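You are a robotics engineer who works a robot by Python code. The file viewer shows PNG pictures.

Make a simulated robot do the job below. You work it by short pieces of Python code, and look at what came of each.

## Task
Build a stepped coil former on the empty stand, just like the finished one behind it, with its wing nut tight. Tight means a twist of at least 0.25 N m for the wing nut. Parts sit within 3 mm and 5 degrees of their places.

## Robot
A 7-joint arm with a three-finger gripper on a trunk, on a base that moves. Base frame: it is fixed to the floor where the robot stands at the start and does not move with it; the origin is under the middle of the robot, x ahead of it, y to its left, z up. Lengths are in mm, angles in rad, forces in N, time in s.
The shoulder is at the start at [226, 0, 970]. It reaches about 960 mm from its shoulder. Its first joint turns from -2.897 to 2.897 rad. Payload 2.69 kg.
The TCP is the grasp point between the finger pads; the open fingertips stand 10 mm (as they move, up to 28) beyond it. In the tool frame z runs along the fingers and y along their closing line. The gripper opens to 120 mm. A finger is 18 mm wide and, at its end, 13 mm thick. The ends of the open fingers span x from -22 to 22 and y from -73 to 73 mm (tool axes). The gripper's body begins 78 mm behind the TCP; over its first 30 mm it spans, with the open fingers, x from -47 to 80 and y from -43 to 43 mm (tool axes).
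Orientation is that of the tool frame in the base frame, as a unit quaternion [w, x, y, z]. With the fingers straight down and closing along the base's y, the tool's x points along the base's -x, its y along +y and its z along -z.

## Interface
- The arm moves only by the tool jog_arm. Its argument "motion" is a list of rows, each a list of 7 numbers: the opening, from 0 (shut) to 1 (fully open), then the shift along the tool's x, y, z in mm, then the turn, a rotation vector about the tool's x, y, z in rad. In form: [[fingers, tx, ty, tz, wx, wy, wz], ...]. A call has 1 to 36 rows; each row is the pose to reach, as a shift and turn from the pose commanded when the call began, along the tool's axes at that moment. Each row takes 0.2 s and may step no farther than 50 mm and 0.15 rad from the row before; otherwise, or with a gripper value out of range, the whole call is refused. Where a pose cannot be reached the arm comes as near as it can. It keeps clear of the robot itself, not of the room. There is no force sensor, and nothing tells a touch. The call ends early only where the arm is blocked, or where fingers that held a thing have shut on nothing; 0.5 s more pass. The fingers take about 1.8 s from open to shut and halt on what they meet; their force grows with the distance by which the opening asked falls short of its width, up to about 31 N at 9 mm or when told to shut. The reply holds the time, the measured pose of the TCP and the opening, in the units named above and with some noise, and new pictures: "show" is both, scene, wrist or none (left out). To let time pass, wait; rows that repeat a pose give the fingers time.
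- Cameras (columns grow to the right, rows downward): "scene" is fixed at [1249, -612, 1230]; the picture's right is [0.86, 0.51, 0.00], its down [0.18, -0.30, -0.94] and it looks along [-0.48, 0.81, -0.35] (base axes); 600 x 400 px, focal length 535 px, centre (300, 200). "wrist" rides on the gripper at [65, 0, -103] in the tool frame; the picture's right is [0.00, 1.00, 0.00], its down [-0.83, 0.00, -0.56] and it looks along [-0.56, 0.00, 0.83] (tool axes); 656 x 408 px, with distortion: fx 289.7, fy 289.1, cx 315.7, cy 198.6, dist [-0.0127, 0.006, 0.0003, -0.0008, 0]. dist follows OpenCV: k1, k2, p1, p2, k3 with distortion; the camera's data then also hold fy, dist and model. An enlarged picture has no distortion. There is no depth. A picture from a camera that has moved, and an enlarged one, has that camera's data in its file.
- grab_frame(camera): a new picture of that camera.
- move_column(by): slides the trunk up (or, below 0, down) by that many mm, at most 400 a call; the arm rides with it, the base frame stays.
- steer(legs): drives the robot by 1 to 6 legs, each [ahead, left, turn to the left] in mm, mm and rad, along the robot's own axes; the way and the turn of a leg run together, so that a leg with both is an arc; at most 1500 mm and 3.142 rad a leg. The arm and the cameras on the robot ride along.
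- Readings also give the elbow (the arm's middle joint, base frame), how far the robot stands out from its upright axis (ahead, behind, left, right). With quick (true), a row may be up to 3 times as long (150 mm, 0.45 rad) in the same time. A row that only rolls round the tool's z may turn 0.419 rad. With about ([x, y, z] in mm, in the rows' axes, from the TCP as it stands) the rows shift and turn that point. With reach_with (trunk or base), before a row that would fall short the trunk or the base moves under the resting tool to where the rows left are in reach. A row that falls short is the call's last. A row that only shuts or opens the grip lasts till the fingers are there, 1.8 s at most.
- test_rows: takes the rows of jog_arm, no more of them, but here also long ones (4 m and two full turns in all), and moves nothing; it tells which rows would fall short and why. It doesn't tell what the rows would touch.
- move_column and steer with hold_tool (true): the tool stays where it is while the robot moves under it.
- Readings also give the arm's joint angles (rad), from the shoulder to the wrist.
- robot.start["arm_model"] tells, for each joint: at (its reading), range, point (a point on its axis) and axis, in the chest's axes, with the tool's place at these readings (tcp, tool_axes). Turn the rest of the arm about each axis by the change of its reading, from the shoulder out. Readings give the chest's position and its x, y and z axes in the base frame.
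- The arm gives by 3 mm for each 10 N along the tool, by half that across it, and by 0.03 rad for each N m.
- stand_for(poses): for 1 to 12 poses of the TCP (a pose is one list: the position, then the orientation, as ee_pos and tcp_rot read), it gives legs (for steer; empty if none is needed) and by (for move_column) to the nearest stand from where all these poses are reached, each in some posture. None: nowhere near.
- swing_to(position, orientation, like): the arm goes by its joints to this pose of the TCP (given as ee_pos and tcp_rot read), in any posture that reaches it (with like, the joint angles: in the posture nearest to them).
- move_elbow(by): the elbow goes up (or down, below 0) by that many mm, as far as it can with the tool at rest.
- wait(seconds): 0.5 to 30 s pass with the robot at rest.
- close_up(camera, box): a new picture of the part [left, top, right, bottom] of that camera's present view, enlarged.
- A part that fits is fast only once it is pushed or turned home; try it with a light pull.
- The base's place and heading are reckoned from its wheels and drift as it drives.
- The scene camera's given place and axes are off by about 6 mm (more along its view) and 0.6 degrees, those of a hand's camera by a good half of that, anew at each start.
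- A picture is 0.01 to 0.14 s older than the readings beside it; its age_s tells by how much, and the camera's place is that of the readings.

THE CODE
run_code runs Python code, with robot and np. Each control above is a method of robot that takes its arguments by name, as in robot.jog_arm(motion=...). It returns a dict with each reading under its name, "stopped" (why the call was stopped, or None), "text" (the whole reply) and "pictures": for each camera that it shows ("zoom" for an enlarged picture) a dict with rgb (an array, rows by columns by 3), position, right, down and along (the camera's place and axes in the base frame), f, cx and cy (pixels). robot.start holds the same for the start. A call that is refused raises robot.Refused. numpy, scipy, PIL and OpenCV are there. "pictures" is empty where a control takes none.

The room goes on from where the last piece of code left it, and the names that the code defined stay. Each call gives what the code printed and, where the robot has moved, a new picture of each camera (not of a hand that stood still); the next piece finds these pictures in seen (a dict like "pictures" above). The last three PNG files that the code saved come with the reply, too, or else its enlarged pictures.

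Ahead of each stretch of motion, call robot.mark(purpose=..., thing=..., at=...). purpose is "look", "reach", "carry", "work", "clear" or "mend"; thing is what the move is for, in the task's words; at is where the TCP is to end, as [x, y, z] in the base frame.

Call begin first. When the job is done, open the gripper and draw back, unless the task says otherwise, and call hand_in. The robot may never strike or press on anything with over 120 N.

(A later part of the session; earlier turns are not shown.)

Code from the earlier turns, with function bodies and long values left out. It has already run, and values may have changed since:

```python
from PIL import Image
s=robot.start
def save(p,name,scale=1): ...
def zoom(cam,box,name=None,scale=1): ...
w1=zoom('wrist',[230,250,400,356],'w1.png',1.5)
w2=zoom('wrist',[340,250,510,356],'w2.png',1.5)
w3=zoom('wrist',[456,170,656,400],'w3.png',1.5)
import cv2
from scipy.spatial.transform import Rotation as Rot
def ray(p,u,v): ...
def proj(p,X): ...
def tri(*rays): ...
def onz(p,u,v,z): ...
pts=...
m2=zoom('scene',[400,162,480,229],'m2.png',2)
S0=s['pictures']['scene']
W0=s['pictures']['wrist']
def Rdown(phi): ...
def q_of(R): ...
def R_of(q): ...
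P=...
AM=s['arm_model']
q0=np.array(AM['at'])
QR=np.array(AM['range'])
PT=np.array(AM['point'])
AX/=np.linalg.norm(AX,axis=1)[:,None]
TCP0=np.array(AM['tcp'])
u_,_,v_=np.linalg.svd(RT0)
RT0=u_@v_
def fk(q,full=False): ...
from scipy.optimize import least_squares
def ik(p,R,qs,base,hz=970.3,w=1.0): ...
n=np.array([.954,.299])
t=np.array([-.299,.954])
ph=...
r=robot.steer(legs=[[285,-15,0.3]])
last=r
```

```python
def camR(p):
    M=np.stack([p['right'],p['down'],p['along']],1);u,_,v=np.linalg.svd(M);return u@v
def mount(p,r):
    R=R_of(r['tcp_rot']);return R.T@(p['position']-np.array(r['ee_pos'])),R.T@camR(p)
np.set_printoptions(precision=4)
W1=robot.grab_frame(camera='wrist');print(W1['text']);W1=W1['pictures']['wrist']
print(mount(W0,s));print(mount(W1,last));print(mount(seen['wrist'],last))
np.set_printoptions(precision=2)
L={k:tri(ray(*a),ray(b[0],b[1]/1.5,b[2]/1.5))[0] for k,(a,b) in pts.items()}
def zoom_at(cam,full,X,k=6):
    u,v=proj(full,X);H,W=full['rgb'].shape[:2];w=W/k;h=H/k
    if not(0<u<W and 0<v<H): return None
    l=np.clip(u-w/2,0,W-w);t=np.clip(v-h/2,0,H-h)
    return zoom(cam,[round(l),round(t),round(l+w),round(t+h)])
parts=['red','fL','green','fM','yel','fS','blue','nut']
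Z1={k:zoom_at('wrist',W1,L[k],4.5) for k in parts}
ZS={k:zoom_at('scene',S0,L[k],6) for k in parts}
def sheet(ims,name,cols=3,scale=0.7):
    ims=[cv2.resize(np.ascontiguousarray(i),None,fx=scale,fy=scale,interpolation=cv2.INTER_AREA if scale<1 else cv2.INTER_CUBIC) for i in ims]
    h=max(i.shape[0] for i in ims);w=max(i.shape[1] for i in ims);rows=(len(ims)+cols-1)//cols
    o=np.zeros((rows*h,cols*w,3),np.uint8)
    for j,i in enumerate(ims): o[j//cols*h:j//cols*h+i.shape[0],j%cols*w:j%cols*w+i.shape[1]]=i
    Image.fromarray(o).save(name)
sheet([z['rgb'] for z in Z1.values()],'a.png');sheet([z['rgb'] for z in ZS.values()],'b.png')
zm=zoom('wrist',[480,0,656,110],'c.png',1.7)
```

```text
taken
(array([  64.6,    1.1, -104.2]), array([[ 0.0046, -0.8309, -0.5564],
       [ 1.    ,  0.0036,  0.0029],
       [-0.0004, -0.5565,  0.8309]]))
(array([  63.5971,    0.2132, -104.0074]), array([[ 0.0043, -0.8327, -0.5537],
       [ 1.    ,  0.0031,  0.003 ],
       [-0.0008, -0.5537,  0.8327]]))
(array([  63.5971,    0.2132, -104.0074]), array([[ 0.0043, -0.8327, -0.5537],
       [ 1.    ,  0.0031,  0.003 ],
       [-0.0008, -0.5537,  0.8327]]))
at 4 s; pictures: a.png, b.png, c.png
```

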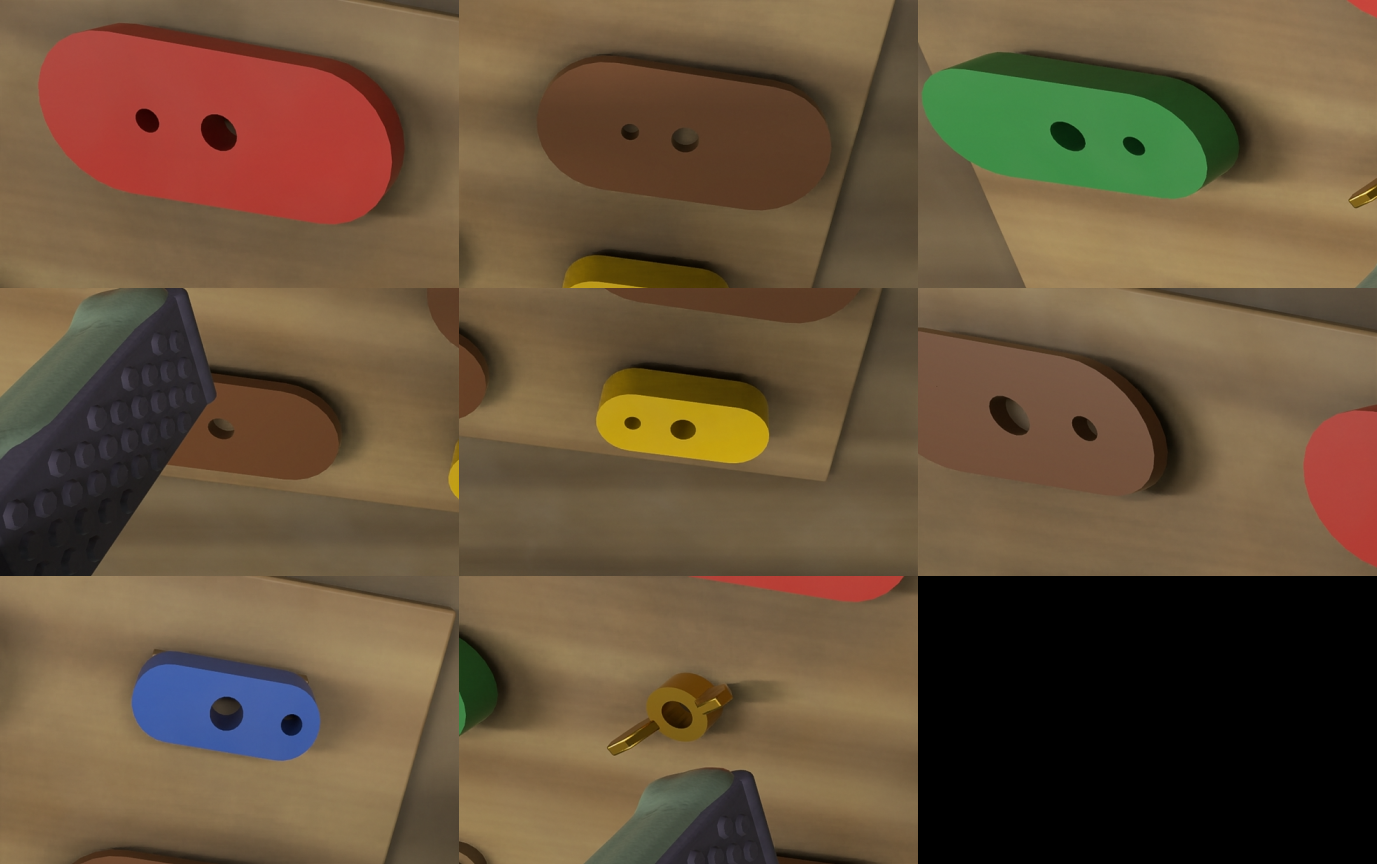

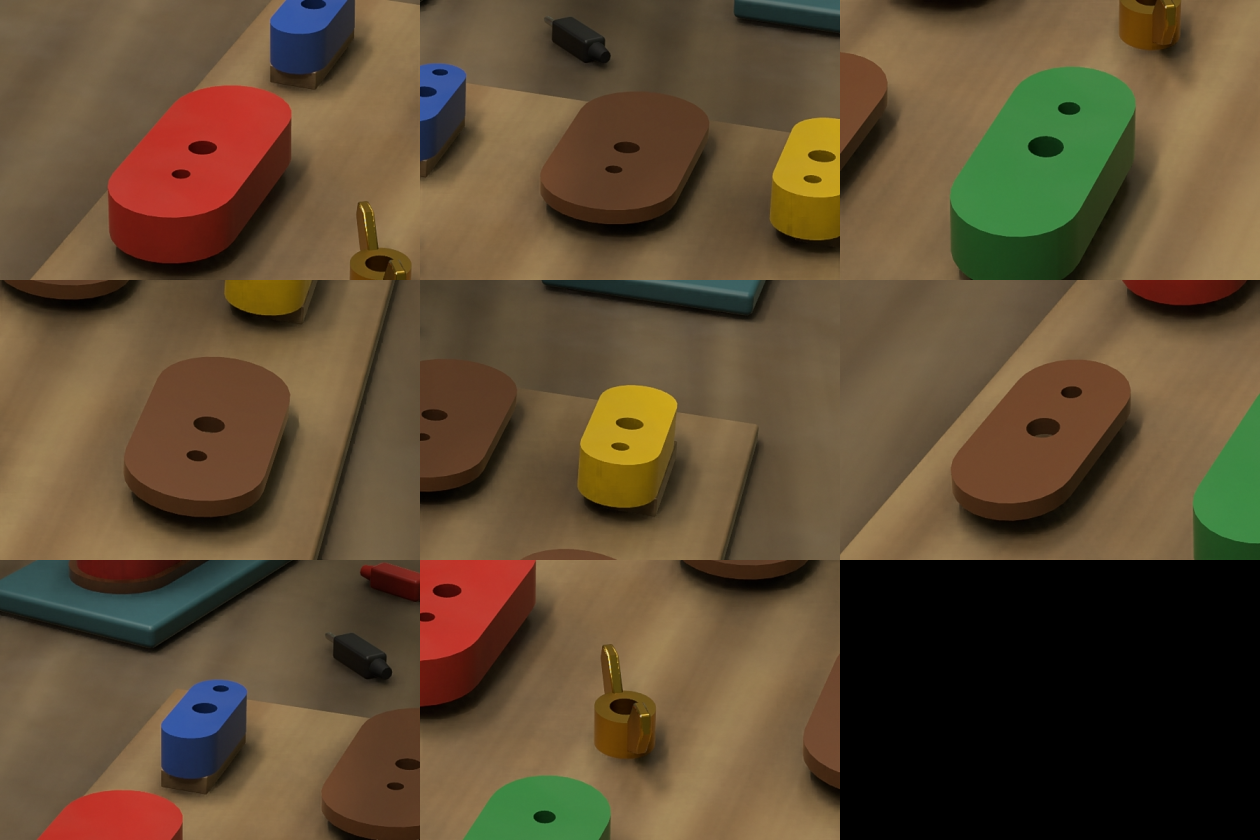

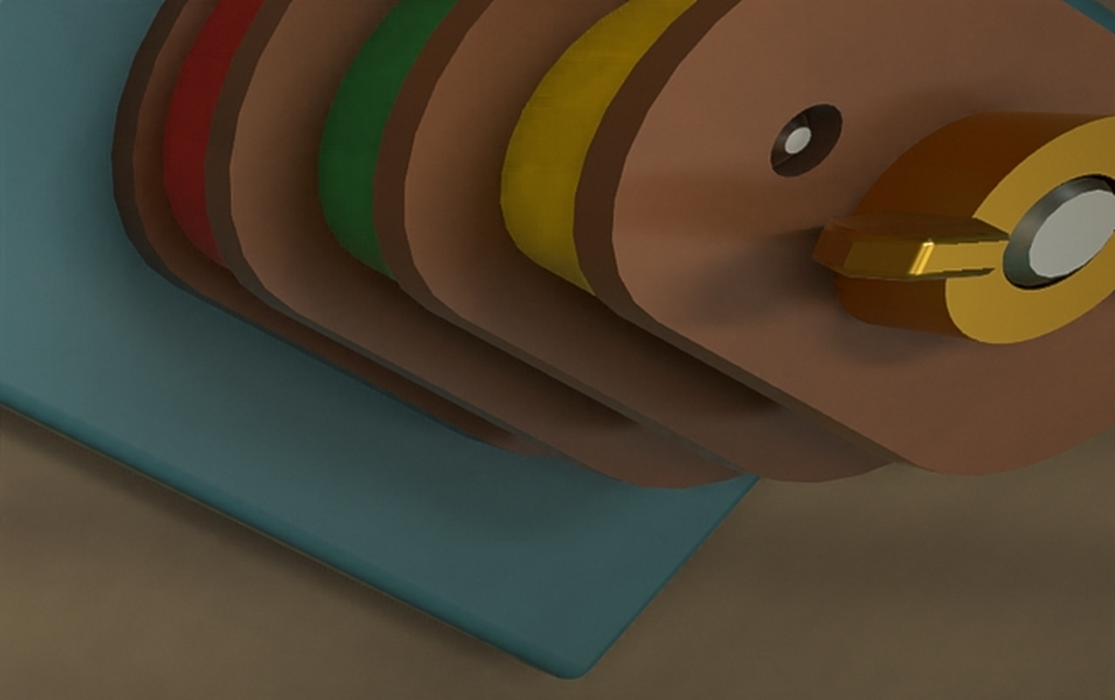

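```python
from scipy import ndimage as ndi
def samp(p,X,sig=0.7):
    key='_f%g'%sig
    if key not in p: p[key]=cv2.GaussianBlur(p['rgb'].astype(np.float32),(0,0),sig)
    sh=X.shape[:-1];uv=proj(p,X.reshape(-1,3)).reshape(-1,2)-PO
    out=np.stack([ndi.map_coordinates(p[key][...,c],[uv[:,1],uv[:,0]],order=1,mode='nearest') for c in range(3)],-1)
    return out.reshape(sh+(3,))
PO=0.5
def rectify(p,C,half=15,res=0.1,R=np.eye(3),halfy=None):
    g=np.arange(-half,half+1e-6,res);hy=halfy or half;gy=np.arange(-hy,hy+1e-6,res);xx,yy=np.meshgrid(g,-gy)
    return samp(p,np.array(C)+xx[...,None]*R[:,0]+yy[...,None]*R[:,1])
def fitcirc(xy,r0=None):
    def f(a): return np.hypot(*(xy-a[:2]).T)-(a[2] if r0 is None else r0)
    c=xy.mean(0);r=least_squares(f,np.r_[c,np.hypot(*(xy-c).T).mean()],loss='cauchy',f_scale=0.08)
    return r.x,np.median(np.abs(r.fun)),np.mean(np.abs(r.fun)<0.15)
def find_hole(p,C,rad,search=7,R=np.eye(3)):
    C=np.array(C,float);th=np.linspace(0,2*np.pi,48,endpoint=False);D=np.cos(th)[:,None]*R[:,0]+np.sin(th)[:,None]*R[:,1]
    g=np.arange(-search,search+.01,0.4);G=np.array([a*R[:,0]+b*R[:,1] for a in g for b in g])
    o=samp(p,C+G[:,None]+D*(rad+0.9));i=samp(p,C+G[:,None]+D*(rad-0.9))
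    sc=np.sqrt(np.linalg.norm(o-i,axis=2)).mean(1)-np.sqrt(np.linalg.norm(o-np.median(o,1,keepdims=True),axis=2)).mean(1)
    C=C+G[sc.argmax()]
    for it in range(2):
        rr=np.arange(-1.2,1.21,0.04)+rad
        pr=samp(p,C+D[:,None]*rr[None,:,None]);gr=np.linalg.norm(ndi.gaussian_filter1d(pr,3,axis=1,order=1),axis=2)
        k=gr[:,3:-3].argmax(1)+3;xy=np.stack([np.cos(th),np.sin(th)],1)*rr[k][:,None]
        a,e,fr=fitcirc(xy);C=C+a[0]*R[:,0]+a[1]*R[:,1]
    return C,a[2],e,fr
for nm,ZZ in (('W1',Z1),('S',ZS),('W0',{'red':w1,'fS':w1,'green':w1,'fM':w1,'fL':w2,'yel':w2,'blue':w2,'nut':w1})):
    for k in parts:
        for suf,rad in (('',5.5),('_s',3.5)):
            if k+suf in L:
                C,r_,e,fr=find_hole(ZZ[k],L[k+suf],rad,9);print(nm,k+suf,C-L[k+suf],round(r_,2),round(e,3),round(fr,2))
```

```text
W1 red [-2.22 -3.53  0.  ] 5.43 0.013 1.0
W1 red_s [-2.23 -3.87  0.  ] 3.49 0.012 1.0
W1 fL [-1.27 -1.72  0.  ] 5.39 0.038 0.94
W1 fL_s [-1.3 -2.   0. ] 3.46 0.036 1.0
W1 green [-0.94 -5.59  0.  ] 5.41 0.03 1.0
W1 green_s [-1.21 -4.99  0.  ] 3.47 0.019 1.0
W1 fM [-0.96 -3.66  0.  ] 5.4 0.04 0.94
W1 fM_s [-8.41 -8.62  0.  ] 3.4 0.497 0.19
W1 yel [-0.33 -2.05  0.  ] 5.35 0.033 1.0
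W1 yel_s [-0.77 -2.45  0.  ] 3.44 0.021 1.0
W1 fS [-2.76 -5.62  0.  ] 5.45 0.034 0.98
W1 fS_s [-2.88 -5.31  0.  ] 3.5 0.003 1.0
W1 blue [-1.76 -1.31  0.  ] 5.41 0.019 1.0
W1 blue_s [-1.47 -0.62  0.  ] 3.47 0.009 1.0
W1 nut [-1.38 -3.88  0.  ] 5.45 0.015 1.0
S red [ 1.06 -6.33  0.  ] 5.26 0.04 1.0
S red_s [ 0.73 -5.72  0.  ] 3.36 0.053 0.96
S fL [ 1.32 -5.94  0.  ] 5.26 0.059 0.9
S fL_s [ 1.17 -5.8   0.  ] 3.36 0.048 0.81
S green [ 0.19 -4.07  0.  ] 5.31 0.04 0.98
S green_s [ 0.22 -4.26  0.  ] 3.4 0.025 1.0
S fM [ 0.58 -4.18  0.  ] 5.31 0.055 0.88
S fM_s [ 0.32 -3.56  0.  ] 3.4 0.027 1.0
S yel [ 1.21 -4.36  0.  ] 5.29 0.064 0.85
S yel_s [ 0.26 -3.85  0.  ] 3.42 0.043 0.92
S fS [-0.09 -4.09  0.  ] 5.3 0.044 0.98
S fS_s [ 0.15 -4.78  0.  ] 3.39 0.029 1.0
S blue [ 2.6  -8.16  0.  ] 5.2 0.059 0.96
S blue_s [ 2.88 -7.81  0.  ] 3.36 0.054 0.81
S nut [ 0.45 -4.53  0.  ] 5.33 0.068 0.65
W0 red [4.47 2.87 0.  ] 5.33 0.059 0.92
W0 red_s [4.67 2.88 0.  ] 3.36 0.053 1.0
W0 fL [4.16 3.3  0.  ] 5.3 0.07 0.81
W0 fL_s [4.16 3.16 0.  ] 3.37 0.046 0.88
W0 green [4.46 1.76 0.  ] 5.27 0.038 0.94
W0 green_s [4.11 2.01 0.  ] 3.36 0.049 0.88
W0 fM [3.35 1.7  0.  ] 5.27 0.058 0.94
W0 fM_s [3.81 1.77 0.  ] 3.29 0.062 0.92
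W0 yel [4.17 2.58 0.  ] 5.25 0.085 0.83
W0 yel_s [4.1  2.51 0.  ] 3.34 0.045 0.83
W0 fS [4.22 2.39 0.  ] 5.35 0.047 0.92
W0 fS_s [3.83 2.34 0.  ] 3.41 0.045 0.96
W0 blue [4.54 4.   0.  ] 5.31 0.039 0.94
W0 blue_s [4.85 4.6  0.  ] 3.38 0.04 0.98
W0 nut [4.27 2.43 0.  ] 5.33 0.06 0.9
at 4 s; pictures: none, as the robot has not moved
```

```python
def Rz(a): return Rot.from_rotvec([0,0,a]).as_matrix()
def stadium(Lg,Wd,n=24):
    r=Wd/2;h=Lg/2-r;P=[];N=[]
    for a in np.linspace(-np.pi/2,np.pi/2,n): P.append([h+r*np.cos(a),r*np.sin(a),0]);N.append([np.cos(a),np.sin(a),0])
    for x in np.linspace(h,-h,n//2+2)[1:-1]: P.append([x,r,0]);N.append([0,1,0])
    P=np.array(P);N=np.array(N);return np.r_[P,-P],np.r_[N,-N]
ims=[]
L1={}
for k in parts:
    C=find_hole(Z1[k],L[k],5.5,9)[0];L1[k]=C
    im=rectify(Z1[k],C,62,0.2,Rz(np.radians(-81.5)),32).astype(np.uint8).copy()
    for x in range(-60,61,10): cv2.line(im,(int((x+62)*5),155),(int((x+62)*5),165),(255,255,255),1)
    for y in range(-30,31,10): cv2.line(im,(305,int((y+32)*5)),(315,int((y+32)*5)),(255,255,255),1)
    ims.append(im);print(k,C)
sheet(ims,'a.png',2,1.0)
```

```text
red [884.17  26.78 825.65]
fL [948.89 175.9  814.1 ]
green [ 986.65 -107.88  825.92]
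fM [1047.5    49.54  814.49]
yel [1028.31  182.4   826.66]
fS [ 903.51 -118.96  813.07]
blue [862.33 161.1  826.16]
nut [968.85   3.42 813.74]
at 4 s; pictures: a.png
```

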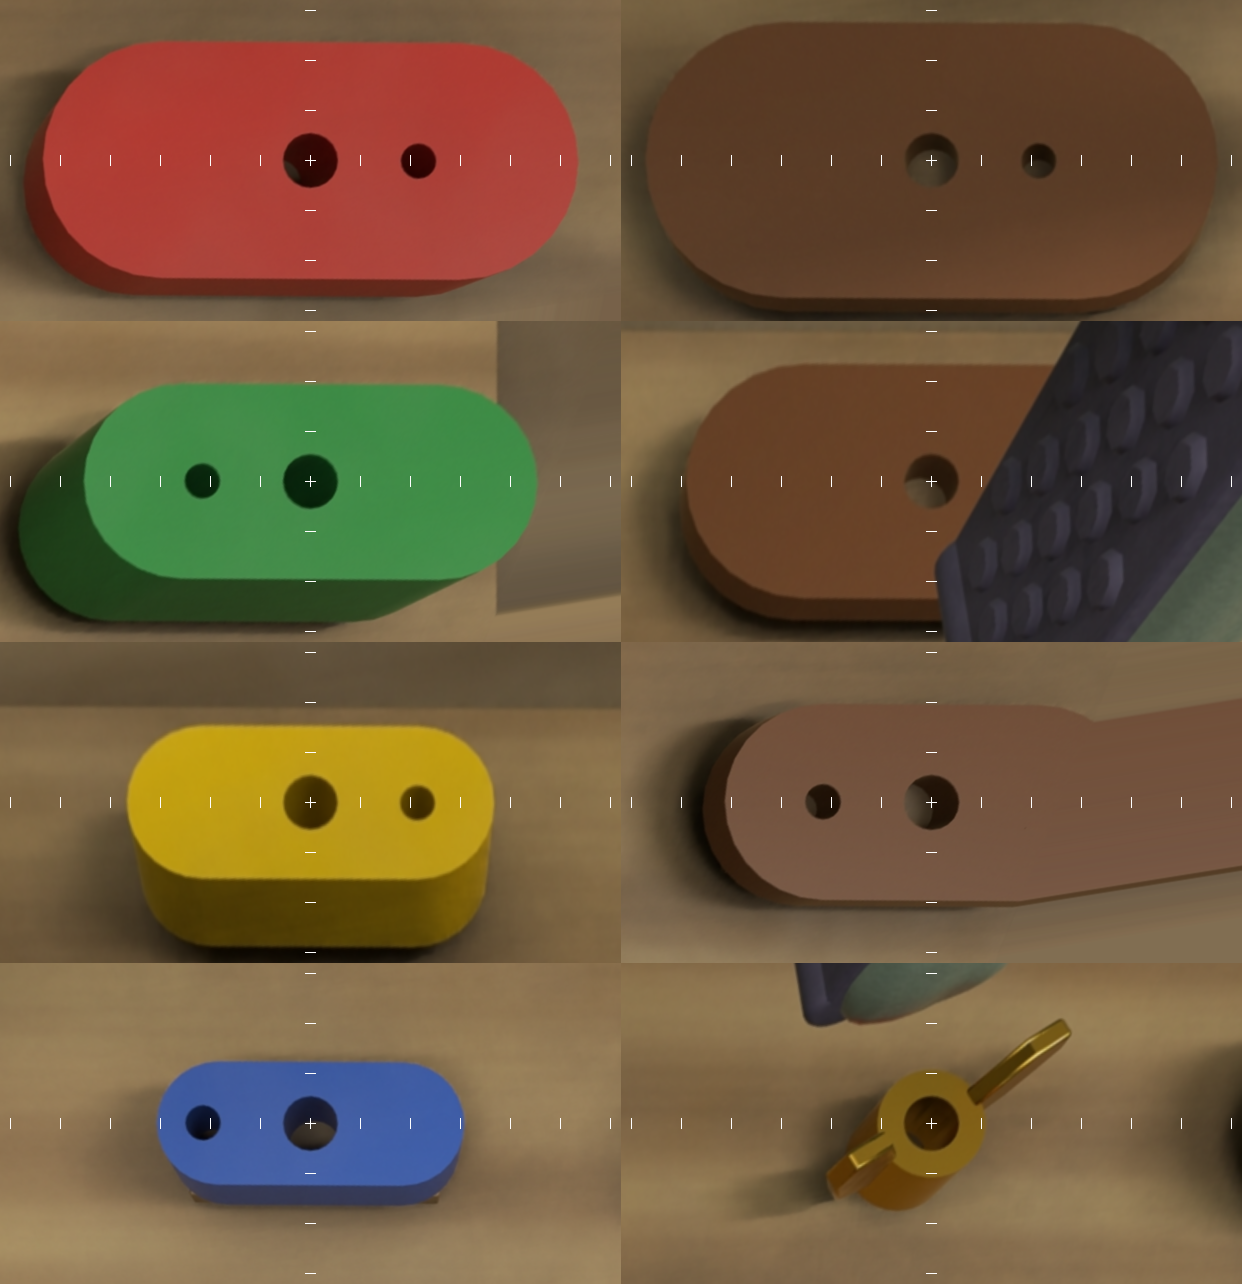

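```python
CMD={'p':np.array([846.7,154.3,1021.6]),'R':Rdown(np.pi+0.3035),'g':1.0}
LOG=[]
def rows_for(poses):
    return [[float(np.clip(g,0,1))]+list(map(float,CMD['R'].T@(np.array(p)-CMD['p'])))+list(map(float,Rot.from_matrix(CMD['R'].T@R).as_rotvec())) for p,R,g in poses]
def az(R): return np.degrees(np.arctan2(R[1,0],R[0,0]))
def status(r):
    R=R_of(r['tcp_rot'])
    print('t',r['clock'],'stopped',r['stopped'],'ee',r['ee_pos'],'ee-cmd',np.array(r['ee_pos'])-CMD['p'],'rot err mrad',1000*Rot.from_matrix(R@CMD['R'].T).as_rotvec(),'az %.2f'%az(R),'gap',r['finger_gap'])
    print('   q',r['joint angles'],'elbow',r['elbow'],'chest',r['chest position'])
def run(poses,**kw):
    global last
    r=robot.jog_arm(motion=rows_for(poses),**kw)
    CMD['p']=np.array(poses[-1][0],float);CMD['R']=poses[-1][1];CMD['g']=poses[-1][2]
    last=r;LOG.append((dict(CMD),{k:v for k,v in r.items() if k!='pictures'}));status(r)
    if r['stopped']: print(r['text'])
    return r
def plan(wps,v=170,w=0.6,blend=2,gv=0.5):
    # wps: (p,R or None,gap mm or None[,speed]); corners are rounded by smoothing in time
    T=[0];Pp=[CMD['p']];RR=[CMD['R']];G=[CMD['g']]
    for wp in wps:
        p=np.array(wp[0],float);R=RR[-1] if wp[1] is None else wp[1];g=G[-1] if wp[2] is None else wp[2]/120
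        vv=wp[3] if len(wp)>3 else v
        d=max(np.linalg.norm(p-Pp[-1])/vv,Rot.from_matrix(RR[-1].T@R).magnitude()/w,abs(g-G[-1])/gv,0.02)
        T.append(T[-1]+d);Pp.append(p);RR.append(R);G.append(g)
    from scipy.spatial.transform import Slerp
    sl=Slerp(T,Rot.from_matrix(RR));Pp=np.array(Pp);tb=blend*0.2
    N=int(np.ceil((T[-1]+tb)/0.2));out=[]
    for i in range(1,N+1):
        te=(T[-1]+tb)*i/N;ts=np.clip(np.linspace(te-tb,te,11),0,T[-1])
        out.append((np.array([np.interp(ts,T,Pp[:,k]).mean() for k in range(3)]),sl(ts).mean().as_matrix(),np.interp(ts,T,G).mean()))
    out[-1]=(Pp[-1],RR[-1],G[-1])
    return out
def go(wps,**kw):
    ps=plan(wps,**kw);assert len(ps)<=36,len(ps)
    return run(ps)
RA=Rdown(np.radians(-81.8))
ps=plan([([884.2,26.8,885],RA,76)]);print(len(ps),robot.test_rows(motion=rows_for(ps))['text'])
VIEWS=[dict(name='W1',r={k:v for k,v in last.items() if k!='pictures'},cmd=dict(CMD),full=W1,z=Z1)]
robot.mark(purpose='reach',thing='red step of the coil former',at=[884,27,840])
r=run(ps)
```

```text
14 every row is in reach
t 7.1 stopped None ee [885.5, 26.6, 885.8] ee-cmd [ 1.3 -0.2  0.8] rot err mrad [-0.4   5.64  2.62] az -81.65 gap 76.5
   q [-0.639, 1.868, 1.449, 2.161, 1.253, 1.506, 0.202] elbow [734.9, 353.9, 1132.8] chest [408.4, 67.1, 1023.6]
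at 7 s; pictures: scene, wrist
```

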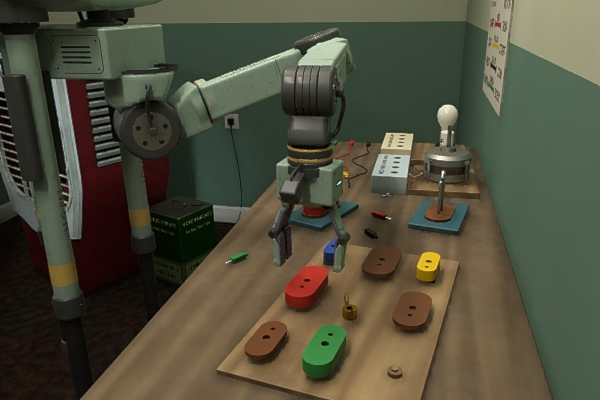

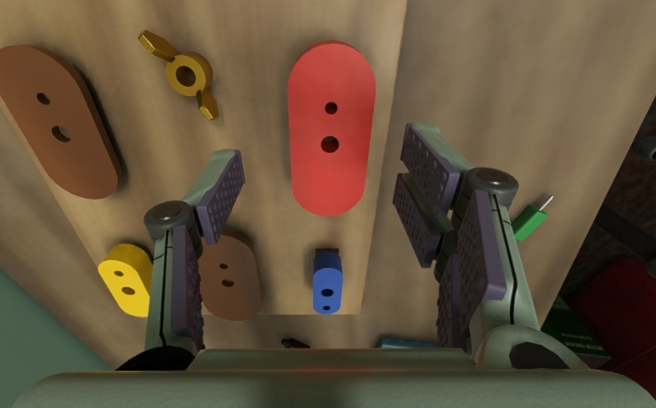

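```python
np.set_printoptions(precision=4);print(mount(seen['wrist'],last));np.set_printoptions(precision=2)
def camxy(p,X):
    v=camR(p).T@(X-p['position']);return v[:2]/v[2]
def uv2xy(p,uv): return np.array([(uv[0]-p['cx'])/p['f'],(uv[1]-p['cy'])/p['f']])
def holes_obs(Z,search=9,verbose=True):
    o={}
    for k,z in Z.items():
        if z is None: continue
        for suf,rad in (('',5.45),('_s',3.5)):
            if k+suf in L:
                C,r_,e,fr=find_hole(z,L[k+suf],rad,search)
                ok=fr>0.6 and abs(r_-rad)<0.4
                if ok: o[k+suf]=uv2xy(z,proj(z,C))
                if verbose: print(k+suf,C-L[k+suf],round(r_,2),round(fr,2),ok)
    return o
VIEWS[0]['obs']=holes_obs(Z1,verbose=False)
SOBS=holes_obs(ZS,verbose=False)
W2=seen['wrist'];Z2={k:zoom_at('wrist',W2,L[k]*0.5+L.get(k+'_s',L[k])*0.5,4.5) for k in parts}
VIEWS.append(dict(name='W2',r={k:v for k,v in last.items() if k!='pictures'},cmd=dict(CMD),full=W2,z=Z2,obs=holes_obs(Z2)))
RC0=np.array([[0,1,0],[-0.832,0,-0.555],[-0.555,0,0.832]]).T;u_,_,v_=np.linalg.svd(RC0);RC0=u_@v_
zf=zoom('scene',[255,200,365,300],'a.png',1.8)
zg=zoom('wrist',[170,100,500,300],'b.png',1.8)
for V in VIEWS:
    r=V['r'];p_,R_=fk(np.array(r['joint angles']));A=np.array(r['chest axes']).T
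    print(A@p_+r['chest position']-r['ee_pos'],1000*Rot.from_matrix(A@R_@R_of(r['tcp_rot']).T).as_rotvec())
    Rf=A@R_;pf=A@p_+r['chest position']
    print('  mount fk',Rf.T@(V['full']['position']-pf),1000*Rot.from_matrix(Rf.T@camR(V['full'])@RC0.T).as_rotvec())
```

```text
(array([  64.606 ,   -0.5414, -103.2313]), array([[ 0.0036, -0.8303, -0.5573],
       [ 1.    ,  0.0029,  0.002 ],
       [-0.0001, -0.5573,  0.8303]]))
red [-10.27   0.73   0.  ] 5.55 1.0 True
red_s [-10.3    0.16   0.  ] 3.58 1.0 True
fL [-7.68  4.06  0.  ] 5.48 1.0 True
fL_s [-7.65  3.5   0.  ] 3.54 1.0 True
fM [-5.1   0.03  0.  ] 5.52 1.0 True
fM_s [-4.78 -0.36  0.  ] 3.56 0.96 True
yel [-4.91  4.03  0.  ] 5.48 1.0 True
yel_s [-5.25  3.69  0.  ] 3.55 1.0 True
blue [-9.99  4.51  0.  ] 5.49 1.0 True
blue_s [-9.8   5.56  0.  ] 3.52 1.0 True
nut [-7.35 -0.38  0.  ] 5.58 1.0 True
[-0.06  0.28 -0.59] [1.28 1.9  1.1 ]
  mount fk [  63.77    0.19 -104.5 ] [ 1.02  0.09 -3.18]
[ 0.48  0.25 -1.08] [ 0.76 -1.35 -2.28]
  mount fk [  64.73   -0.32 -104.35] [-1.52 -2.26 -5.85]
at 7 s; pictures: a.png, b.png
```

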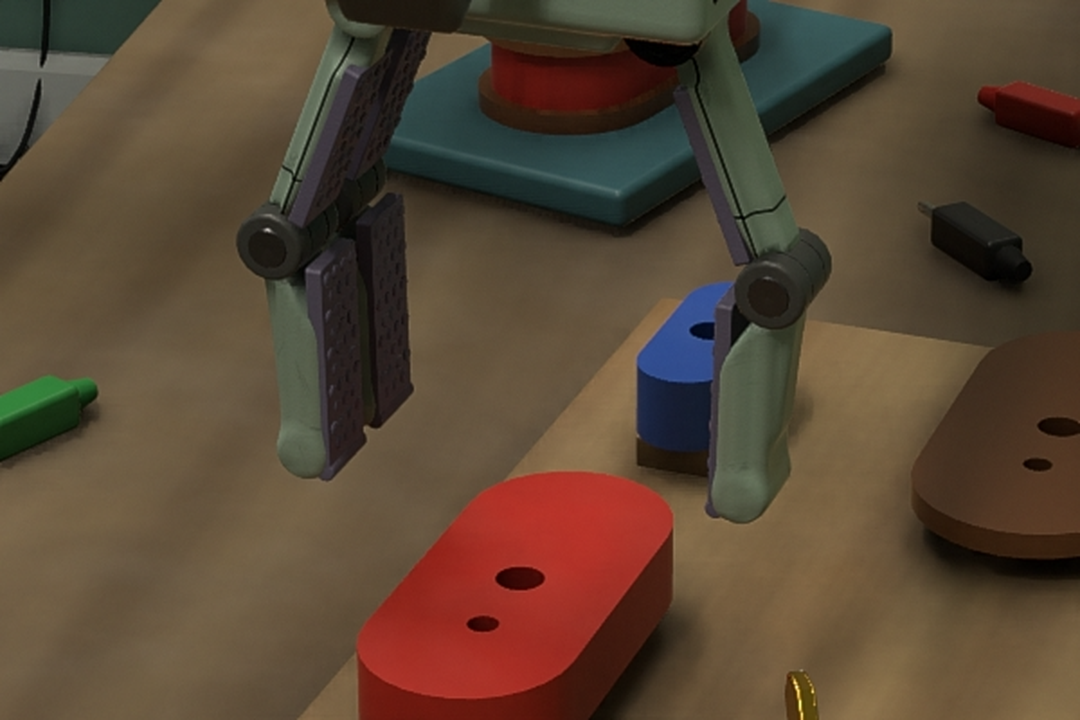

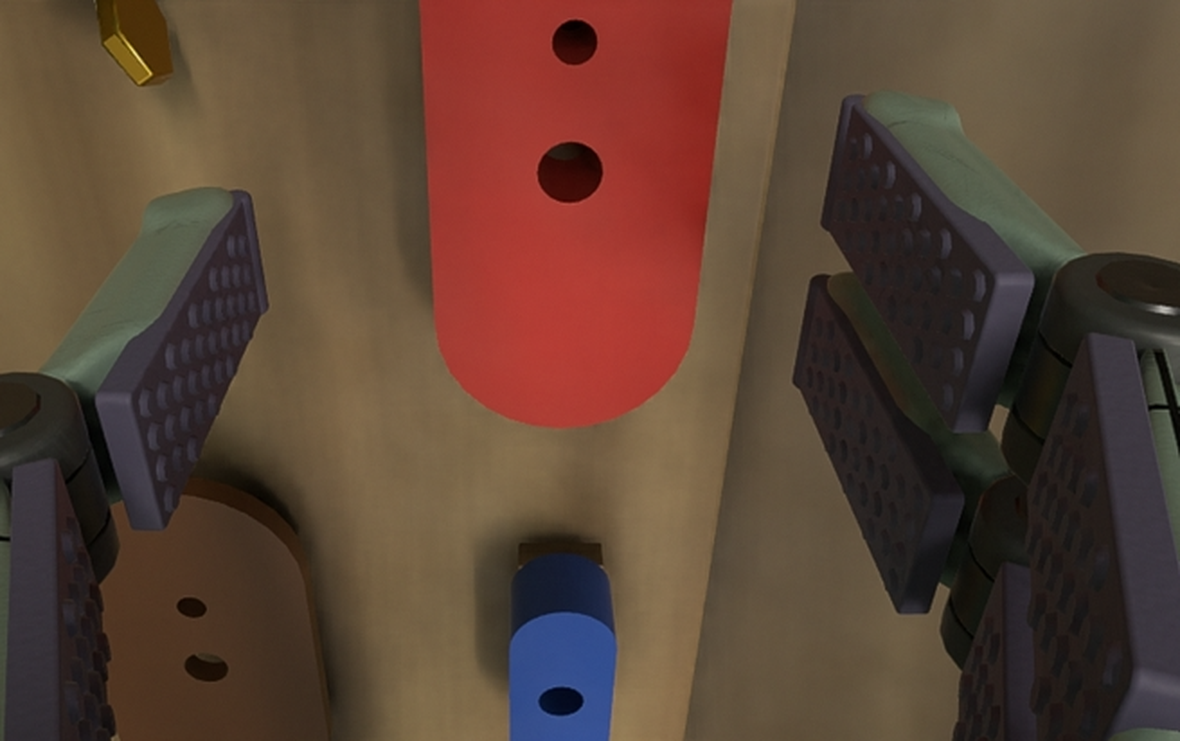

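```python
FING=[((248,193),9,-1,0),((268,307),-9,-1,0),((130,392),9,-1,1),((165,522),-9,-1,1),((843,99),22,1,0),((822,224),4,1,0),((1000,275),22,1,1),((952,425),4,1,1),((812,278),-4,1,0),((794,380),-22,1,0),((932,492),-4,1,1),((898,608),-22,1,1)]
FOBS=[(uv2xy(zg,np.array(uv)/1.8),x,sy,top) for uv,x,sy,top in FING]
MOUNTS=[mount(W0,s)]+[mount(V['full'],V['r']) for V in VIEWS]
def mean_mount():
    return np.mean([m[0] for m in MOUNTS]+[[65,0,-103]]*2,0),Rot.from_matrix([m[1] for m in MOUNTS]).mean().as_matrix()
def rv(v): return Rot.from_rotvec(v).as_matrix()
def tool_of(p):
    tm,Rm=mean_mount();R=camR(p)@Rm.T;return p['position']-R@tm,R
CAL={'w':np.zeros(6),'s':np.zeros(6),'fw':np.zeros(3),'fs':0.}
def BA(sp=0.4,sr=0.0015,usef=True,verbose=True,sf=0.003):
    names=sorted({k for V in VIEWS for k in V['obs']});ni={k:i for i,k in enumerate(names)};nv=len(VIEWS)
    tm,Rm=mean_mount()
    Rs=camR(S0);VR=[camR(V['full']) for V in VIEWS]
    VI=[np.array([ni[k] for k in V['obs']],int) for V in VIEWS];VO=[np.array(list(V['obs'].values())).reshape(-1,2) for V in VIEWS]
    sk=[k for k in SOBS if k in ni];SI=[ni[k] for k in sk];SO=np.array([SOBS[k] for k in sk])
    def f(x,parts_=False):
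        w=x[:6];sc=x[6:12];zt,zp,hg,fw,fs=x[12:17];dv=x[17:17+6*nv].reshape(nv,6);X=x[17+6*nv:].reshape(-1,3)
        ro=[];Rw=rv(w[3:]/1000)
        for V,R,I,O,d in zip(VIEWS,VR,VI,VO,dv):
            R=rv(d[3:]/1000)@R;c=V['full']['position']+d[:3]+R@w[:3];Y=(X[I]-c)@(R@Rw)
            ro.append(((Y[:,:2]/Y[:,2:]*(1+fw/1000)-O)/0.0003).ravel())
        Y=(X[SI]-S0['position']-Rs@sc[:3])@(Rs@rv(sc[3:]/1000));ro.append(((Y[:,:2]/Y[:,2:]*(1+fs/1000)-SO)/0.00012).ravel())
        F=np.array([[xx,sy*hg,zp if top else zt] for _,xx,sy,top in FOBS]);Y=(F-tm-Rm@w[:3])@(Rm@Rw)
        rf=((Y[:,:2]/Y[:,2:]*(1+fw/1000)-np.array([o[0] for o in FOBS]))/(0.005 if usef else 5)).ravel()
        pr=np.r_[w[:3]/3.5,w[3:]/6,sc[:3]/8,sc[3:]/12,(hg-38.3)/0.7,fw/(sf*1000),fs/(sf*1000),(dv[:,:3]/sp).ravel(),(dv[:,3:]/(sr*1000)).ravel()]
        lev=[]
        for grp in (['red','green','yel','blue'],['fL','fM','fS']):
            zz=np.array([X[ni[k+u],2] for k in grp for u in ('','_s') if k+u in ni]);lev.append((zz-zz.mean())/0.1)
        if parts_: return ro,rf
        return np.concatenate(ro+[rf,pr]+lev)
    x0=np.r_[CAL['w'],CAL['s'],24,-15,38.3,0,0,np.zeros(6*nv),np.concatenate([L[k] for k in names])]
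    r=least_squares(f,x0,loss='soft_l1',f_scale=2.0);x=r.x
    sd=np.sqrt(np.diag(np.linalg.pinv(r.jac.T@r.jac)))
    ro,rf=f(x,True);X=x[17+6*nv:].reshape(-1,3)
    if verbose:
        print('cost',r.cost,'w',x[:6],'+-',sd[:6],'cam in tool',tm+Rm@x[:3]);print('s',x[6:12],'fing',x[12:17],sd[12:17]);print('rms',[round(float(np.sqrt(np.mean(a**2))),2) for a in ro if len(a)],np.sqrt(np.mean(rf**2)))
        for V,d in zip(VIEWS,x[17:17+6*nv].reshape(nv,6)): print(V['name'],d)
    return x,{k:X[i] for k,i in ni.items()},{k:sd[17+6*nv+3*i:][:3] for k,i in ni.items()}
x,LL,sd=BA(usef=False);print(LL['red'],sd['red'])
x,LL,sd=BA()
for k in LL: print(k,LL[k],sd[k],(np.linalg.norm(LL[k]-LL[k[:-2]]),np.degrees(np.arctan2(*(LL[k]-LL[k[:-2]])[1::-1]))) if k.endswith('_s') else '')
```

```text
cost 3.8544284273734384 w [-3.64 -2.66 -2.04 -4.06  0.79  1.16] +- [0.88 2.09 2.87 1.27 2.87 4.  ] cam in tool [  67.89   -3.5  -103.71]
s [-1.43 -0.61  5.37  8.89 -1.84 13.72] fing [ 25.03 -22.24  38.3   -0.26   1.1 ] [569.27 302.85   0.7    1.97   2.75]
rms [0.12, 0.09, 0.13] 0.002471668063524092
W1 [-0.03 -0.01  0.05  1.05 -0.84  0.65]
W2 [ 0.04  0.   -0.05 -0.76 -0.76 -0.68]
[881.02  25.86 833.01] [0.7  0.75 3.6 ]
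cost 17.589327785664846 w [-3.13 -2.   -1.69 -3.57 -0.08  3.55] +- [0.4  1.96 2.8  1.24 2.31 2.76] cam in tool [  67.15   -2.99 -103.78]
s [-3.4  -1.06  6.96  8.98  0.74 14.68] fing [ 25.25 -21.98  40.03  -1.31   0.83] [3.67 3.49 0.46 1.96 2.73]
rms [0.15, 0.13, 0.13] 0.9886260114089686
W1 [-0.16 -0.05  0.01  0.91 -0.82  0.51]
W2 [ 0.17  0.04 -0.01 -0.29 -1.18 -0.82]
blue [859.96 157.61 833.45] [0.51 0.51 3.46] 
blue_s [857.05 178.46 833.45] [0.55 0.54 3.46] (np.float64(21.053822021150037), np.float64(97.92809913165749))
fL [945.13 172.01 821.4 ] [0.55 0.53 3.47] 
fL_s [948.03 151.15 821.4 ] [0.52 0.51 3.47] (np.float64(21.052276485964978), np.float64(-82.06983560740903))
fM [1041.8    47.7   821.39] [0.7  0.69 3.47] 
fM_s [1044.72   26.86  821.39] [0.72 0.73 3.47] (np.float64(21.046260046905815), np.float64(-82.02826337938849))
fS [ 899.04 -115.2   821.43] [0.76 0.95 3.47] 
fS_s [896.13 -94.35 821.42] [0.7  0.89 3.47] (np.float64(21.054212559849784), np.float64(97.930717796862))
green [ 980.5  -105.4   833.43] [0.81 0.96 3.46] 
green_s [977.57 -84.54 833.43] [0.75 0.9  3.46] (np.float64(21.05888932981707), np.float64(97.99182918659733))
nut [963.76   3.16 821.41] [0.55 0.65 3.47] 
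red [880.73  26.41 833.44] [0.44 0.57 3.46] 
red_s [883.64   5.56 833.44] [0.47 0.62 3.46] (np.float64(21.054620380534686), np.float64(-82.03429889321187))
yel [1023.54  178.23  833.43] [0.71 0.65 3.46] 
yel_s [1026.45  157.37  833.43] [0.69 0.63 3.46] (np.float64(21.064417484543412), np.float64(-82.0746209981373))
at 7 s; pictures: none, as the robot has not moved
```

```python
def setcal(x,LL):
    CAL['w']=x[:6].copy();CAL['s']=x[6:12].copy();CAL['fw']=x[15];CAL['fs']=x[16];L.update(LL)
    for V,d in zip(VIEWS,x[17:17+6*len(VIEWS)].reshape(-1,6)): V['d']=d.copy()
def fix(p,d=None):
    # picture with the calibrated camera place
    sc=np.linalg.norm(p['position']-S0['position'])<1e-6
    w=CAL['s'] if sc else CAL['w'];R=camR(p);c=np.array(p['position'],float)
    if d is not None: R=rv(d[3:]/1000)@R;c=c+d[:3]
    c=c+R@w[:3];R=R@rv(w[3:]/1000);o=dict(p);k=1+(CAL['fs'] if sc else CAL['fw'])/1000
    o.update(position=c,right=R[:,0],down=R[:,1],along=R[:,2],f=p['f']*k)
    if 'fy' in p: o['fy']=p['fy']*k
    return o
setcal(x,LL)
tp,tR=tool_of(W2);print(tp,1000*Rot.from_matrix(tR@CMD['R'].T).as_rotvec())
for a,b in [((330,478),(843,99)),((365,438),(822,224)),((380,426),(812,278)),((412,388),(794,380)),((708,514),(248,193)),((321,268),(1000,275)),((354,239),(952,425)),((401,195),(898,608)),((716,307),(130,392))]:
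    X,e=tri(ray(fix(zf),a[0]/1.8,a[1]/1.8),ray(fix(zg,VIEWS[1]['d']),b[0]/1.8,b[1]/1.8));print(tR.T@(X-tp),e)
```

```text
[886.24  26.85 885.65] [1.4  5.55 2.04]
[22.25 38.46 23.72] [0.38 0.38]
[ 5.41 37.97 22.2 ] [0.17 0.17]
[-3.73 38.43 23.71] [0.17 0.17]
[-20.1   37.87  22.02] [0.1 0.1]
[  9.07 -39.56  23.98] [0.06 0.06]
[ 23.31  39.16 -24.46] [0.1 0.1]
[  6.46  39.1  -23.99] [0.13 0.13]
[-19.41  39.33 -23.6 ] [0.18 0.18]
[  9.42 -40.76 -22.69] [0.09 0.09]
at 7 s; pictures: none, as the robot has not moved
```

```python
def aim(p,R,pic=None,kr=1.0):
    # commanded pose that should bring the measured tool to p,R
    tp,tR=tool_of(pic or seen['wrist'])
    e=Rot.from_matrix(tR@CMD['R'].T).as_rotvec()
    return np.array(p,float)-(tp-CMD['p']),rv(-kr*e)@R
RA=Rdown(np.radians(-82.03))
tgt=np.r_[L['red'][:2],846.5]
p,R=tgt-[1.0,0,0.5],rv([0,-0.002,-0.001])@RA
robot.mark(purpose='reach',thing='red step of the coil former',at=list(map(float,tgt)))
ps=plan([(p,R,62)],v=70)+[(p,R,36/120),(p,R,36/120)]
r=run(ps)
```

```text
t 9.4 stopped None ee [879.0, 25.9, 847.6] ee-cmd [-0.73 -0.51  1.6 ] rot err mrad [-1.31  0.49  1.99] az -81.97 gap 46.1
   q [-0.637, 1.829, 1.529, 2.211, 1.34, 1.449, 0.171] elbow [739.5, 355.8, 1116.9] chest [408.4, 67.0, 1023.6]
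at 9 s; pictures: scene, wrist
```

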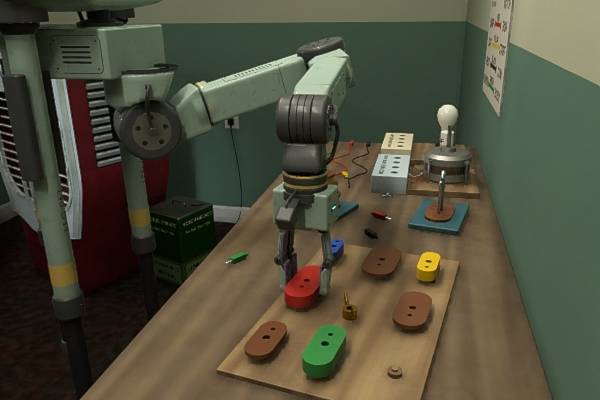

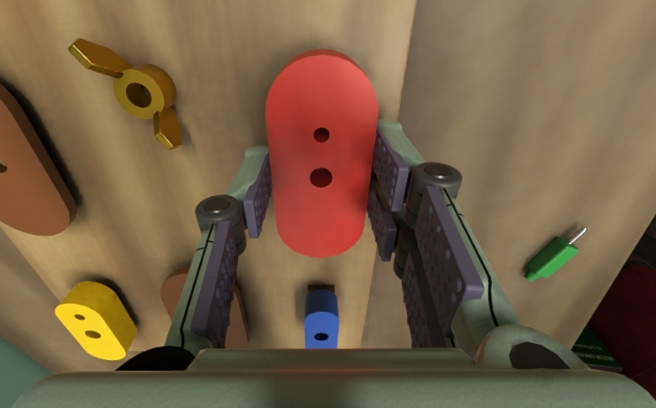

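```python
ONTRAY=['fL','green','fM','yel','fS','blue','nut']
def addview(name,verbose=False):
    W=robot.grab_frame(camera='wrist')['pictures']['wrist'];MOUNTS.append(mount(W,last))
    Z={}
    for k in ONTRAY:
        X=L[k]*0.5+L.get(k+'_s',L[k])*0.5
        if (X-W['position'])@W['along']>30:
            z=zoom_at('wrist',fix(W),X,4.5)
            if z is not None: Z[k]=fix(z)
    o={k:v*(1+CAL['fw']/1000) for k,v in holes_obs(Z,3,verbose).items()}
    V=dict(name=name,r={k:v for k,v in last.items() if k!='pictures'},cmd=dict(CMD),full=W,obs=o);VIEWS.append(V);print(name,list(o));return V
V=addview('red grip')
x,LL,sd=BA();setcal(x,LL)
DIM={'red':(104,46,18),'fL':(112,54,6),'green':(88,38,18),'fM':(96,46,6),'yel':(72,30,18),'fS':(80,38,6)}
def circ(c,r,n=24):
    th=np.linspace(0,2*np.pi,n,endpoint=False);N=np.stack([np.cos(th),np.sin(th),0*th],1);return np.array(c)+r*N,N
def part_model(Lg,Wd):
    a=[stadium(Lg,Wd),circ([0,0,0],5.4,32),circ([21.05,0,0],3.45,24)]
    return np.concatenate([i[0] for i in a]),np.concatenate([i[1] for i in a])
def edges(p,X,T,rng,ming=1.0):
    # X: 3D edge points, T: 3D tangents; search across the edge in the picture
    uv=proj(p,X);t=proj(p,X+0.1*T)-uv;t/=np.linalg.norm(t,axis=1)[:,None];nn=np.stack([t[:,1],-t[:,0]],1)
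    if '_f0.7' not in p: p['_f0.7']=cv2.GaussianBlur(p['rgb'].astype(np.float32),(0,0),0.7)
    ss=np.arange(-rng-1.5,rng+1.51,0.125);Q=uv[:,None]+nn[:,None]*ss[None,:,None]-PO
    pr=np.stack([ndi.map_coordinates(p['_f0.7'][...,c],[Q[...,1],Q[...,0]],order=1,mode='nearest') for c in range(3)],-1)
    g=np.linalg.norm(ndi.gaussian_filter1d(pr,5,axis=1,order=1),axis=2)*8
    k=g[:,12:-12].argmax(1)+12;gm=g[np.arange(len(k)),k];H,W=p['rgb'].shape[:2]
    ok=(k>12)&(k<len(ss)-13)&(gm>ming)&(uv[:,0]>4)&(uv[:,0]<W-4)&(uv[:,1]>4)&(uv[:,1]<H-4)
    return uv+nn*ss[k][:,None],nn,ok
def fit_part(pics,k,C,R,freedim=False,zfix=None,tilt_sd=30,rngs=(12,6,3,2),draw=None):
    x=np.r_[np.zeros(6),DIM[k][:2]]
    def geo(x):
        P,N=part_model(*x[6:8]);RR=rv(x[3:6]/1000)@R;return C+x[:3]+P@RR.T,np.cross([0,0,1],N)@RR.T
    for rng in rngs:
        X,T=geo(x);E=[edges(p,X,T,rng,2.0) for p in pics]
        def f(x):
            X,_=geo(x);o=[((proj(p,X)-e[0])*e[1]).sum(1)[e[2]]/0.3 for p,e in zip(pics,E)]
            return np.concatenate(o+[np.repeat((x[6:8]-DIM[k][:2])/(30 if freedim else 0.01),20),x[3:5]/tilt_sd,np.repeat([0 if zfix is None else (C[2]+x[2]-zfix)/0.05],20)])
        r=least_squares(f,x,loss='cauchy',f_scale=max(1,rng/2));x=r.x
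    if draw:
        ims=[]
        for p,e in zip(pics,E):
            im=p['rgb'].copy()
            for (u,v),ok in zip(proj(p,geo(x)[0]),e[2]): cv2.circle(im,(int(u),int(v)),1,(0,255,255) if ok else (255,0,255),-1)
            ims.append(im)
        sheet(ims,draw,2,1.0)
    return C+x[:3],rv(x[3:6]/1000)@R,x[6:8],np.median(np.abs(r.fun[:-62]))*0.3
zw=fix(zoom('wrist',[150,40,490,265]),V['d']);zs=fix(zoom_at('scene',fix(S0),L['red'],6))
for pics,kw in (([zw],dict(freedim=True,zfix=L['red'][2])),([zw,zs],dict(freedim=True)),([zw],{})):
    C,Rp,dm,e=fit_part(pics,'red',L['red'],Rz(np.radians(-82.03)),draw='a.png',**kw)
    tp,tR=tool_of(V['full'])
    print(C,C-L['red'],az(Rp),Rp[:,2]*1000,dm,e,'in tool',tR.T@(C-tp))
print(tp,1000*Rot.from_matrix(tR@CMD['R'].T).as_rotvec())
```

```text
red grip ['yel', 'yel_s', 'blue', 'nut']
cost 20.53983279482317 w [-2.81 -2.12 -1.86 -3.87  0.03  2.96] +- [0.38 1.95 2.82 1.11 2.16 2.72] cam in tool [  67.2    -2.9  -103.71]
s [-3.06 -1.11  6.98  8.92  0.5  14.6 ] fing [ 25.25 -21.93  40.02  -0.75   0.75] [3.65 3.49 0.43 1.91 2.71]
rms [0.13, 0.11, 0.11, 0.13] 1.0005074751035317
W1 [-0.11  0.02 -0.01  1.16 -0.68  0.21]
W2 [ 0.43  0.55 -0.15 -0.41 -1.18 -1.23]
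red grip [-0.26 -0.61  0.17  0.21 -0.11  0.81]
[880.09  26.77 833.26] [-0.61 -0.01 -0.  ] -82.02641816362608 [  3.     1.07 999.99] [104.28  46.22] 0.23539195374483876 in tool [ 0.12  0.21 13.65]
[880.06  26.82 833.15] [-0.63  0.05 -0.11] -81.98222098275461 [  -0.54    1.04 1000.  ] [104.37  46.26] 0.23708196519732305 in tool [ 0.06  0.23 13.75]
[880.13  26.58 833.69] [-0.56 -0.2   0.43] -82.03101214299208 [  3.25   2.77 999.99] [104.  46.] 0.2588012771345519 in tool [ 0.31  0.2  13.21]
[880.25  26.92 846.9 ] [-0.57 -0.14  0.25]
at 9 s; pictures: a.png
```

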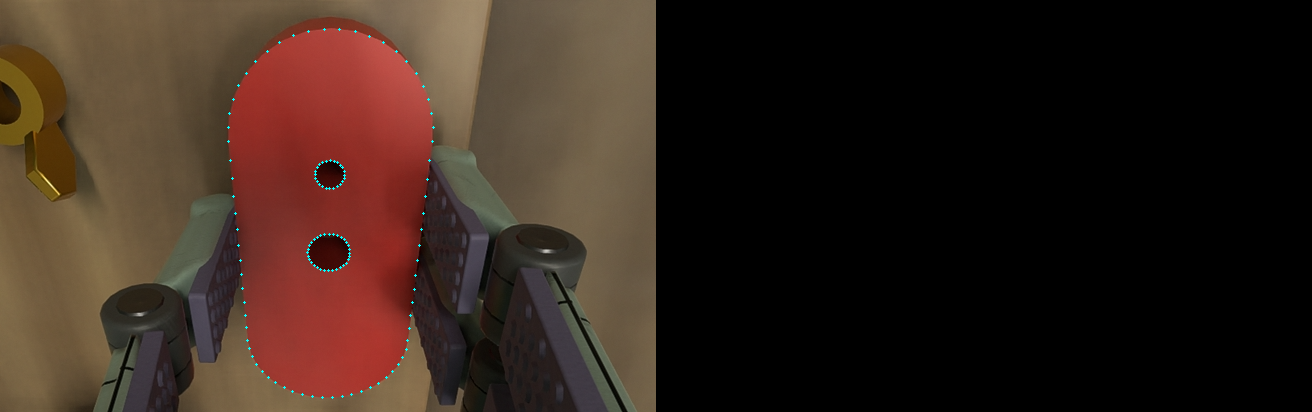

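```python
DIM['red']=(104.3,46.24,18)
Lkeep=dict(L)
L.update({k:tri(ray(*a),ray(b[0],b[1]/1.5,b[2]/1.5))[0] for k,(a,b) in pts.items()})
O0=holes_obs({'red':w1,'fS':w1,'green':w1,'fM':w1,'fL':w2,'yel':w2,'blue':w2,'nut':w1},verbose=False)
L.update(Lkeep)
def resect(p,obs,sp=20,sr=20):
    X=np.array([L[k] for k in obs]);O=np.array(list(obs.values()))
    def f(d):
        q=fix(p,d);Y=(X-q['position'])@camR(q)
        return np.r_[((Y[:,:2]/Y[:,2:]*(1+CAL['fw']/1000)-O)/0.0003).ravel(),d[:3]/sp,d[3:]/sr]
    r=least_squares(f,np.zeros(6));return r.x,np.sqrt(np.mean(r.fun[:-6]**2))
d0,e=resect(W0,O0);print(d0,e)
for nm,a,b in [('stud',(642,100),(941,528)),('pin',(612,228),(877,504)),('studb',(607,579),(819,396))]:
    print(nm,tri(ray(fix(m2),a[0]/2,a[1]/2),ray(fix(w3,d0),b[0]/1.5,b[1]/1.5)))
print(tri(ray(fix(m2),420/2,438/2),ray(fix(w3,d0),972/1.5,330/1.5)))
Image.fromarray(w3['rgb'][190:380,500:656]).resize((780,950),Image.BICUBIC).save('a.png')
```

```text
[-1.63 -1.2   0.35 -0.94  0.55 -0.85] 0.12622849321755947
stud (array([962.97, 452.31, 906.12]), array([1.01, 1.01]))
pin (array([965.66, 429.99, 890.48]), array([0.28, 0.28]))
studb (array([964.18, 451.49, 819.75]), array([0.5, 0.5]))
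(array([906.96, 524.49, 812.33]), array([0.59, 0.59]))
at 9 s; pictures: a.png
```

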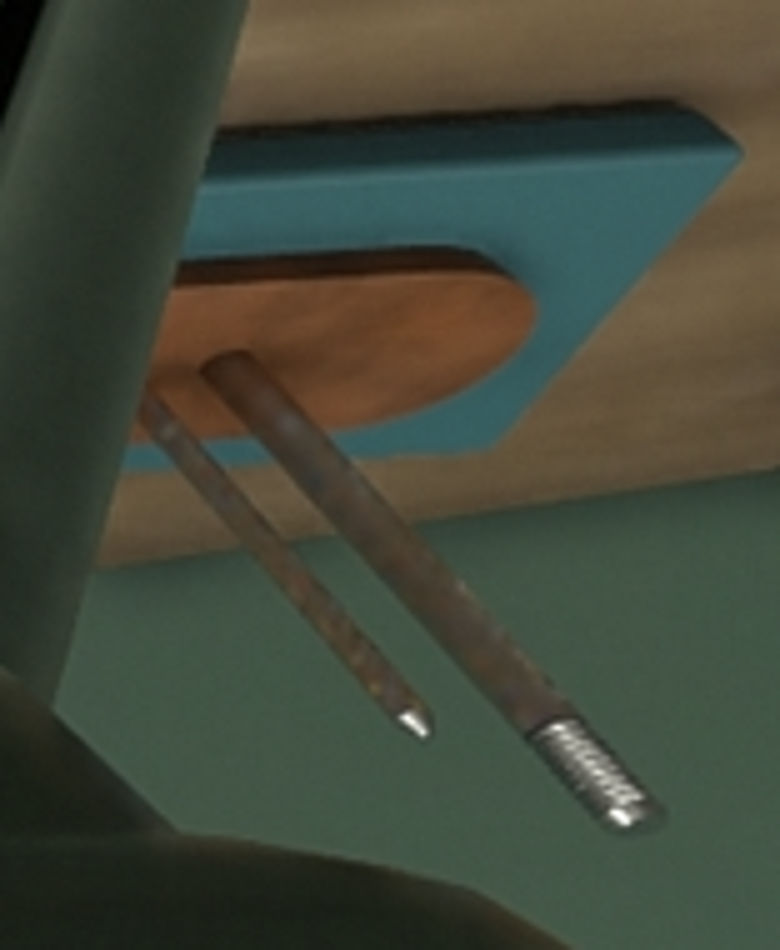

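```python
robot.mark(purpose='carry',thing='red step onto the empty stand',at=[963.5,451.5,851])
r=go([([880,26.5,895],None,None,100),([932,260,970],RA,None)],v=200)
```

```text
t 12.1 stopped None ee [931.5, 259.7, 969.5] ee-cmd [-0.5 -0.3 -0.5] rot err mrad [-1.31 -1.51 -1.83] az -82.13 gap 46.1
   q [-1.031, 1.848, 1.302, 1.843, 1.227, 1.742, 0.859] elbow [616.1, 423.8, 1131.8] chest [408.5, 67.0, 1023.6]
at 12 s; pictures: scene, wrist
```

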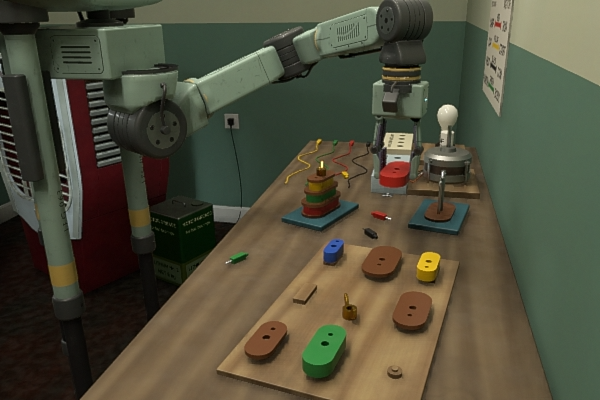

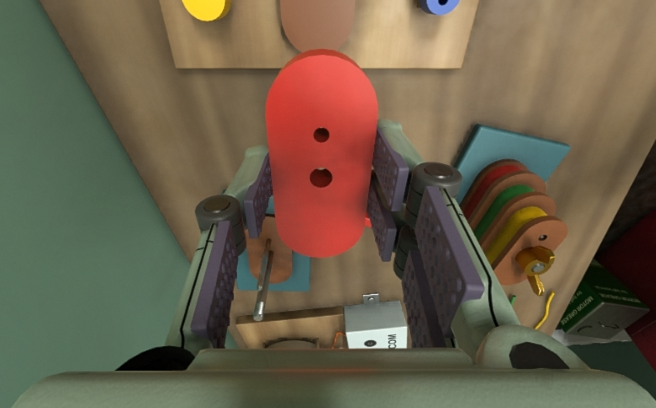

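```python
V=addview('via red')
za=zoom('wrist',[190,195,370,330],'a.png',1.8);zb=zoom('wrist',[430,120,610,310],'b.png',1.8)
zw=fix(zoom('wrist',[150,40,490,265]));tp,tR=tool_of(V['full'])
C0=tp+tR@[0.1,0.2,13.7];zs=fix(zoom_at('scene',fix(S0),C0,6))
for pics in ([zw],[zw,zs]):
    C,Rp,dm,e=fit_part(pics,'red',C0,Rz(np.radians(-82.03)),draw='c.png')
    print(C,az(Rp),Rp[:,2]*1000,dm,e,'in tool',tR.T@(C-tp))
print(tp-CMD['p'],1000*Rot.from_matrix(tR@CMD['R'].T).as_rotvec())
```

```text
via red []
[930.73 259.74 956.43] -82.12388636632657 [  5.    -1.19 999.99] [104.3   46.24] 0.17500289491013452 in tool [-0.43 -0.04 13.82]
[930.74 259.72 956.55] -82.10363524445383 [   2.71    1.06 1000.  ] [104.3   46.24] 0.2578918808482474 in tool [-0.41 -0.04 13.7 ]
[-1.27 -0.67  0.25] [-1.14 -1.61 -0.85]
at 12 s; pictures: a.png, b.png, c.png
```

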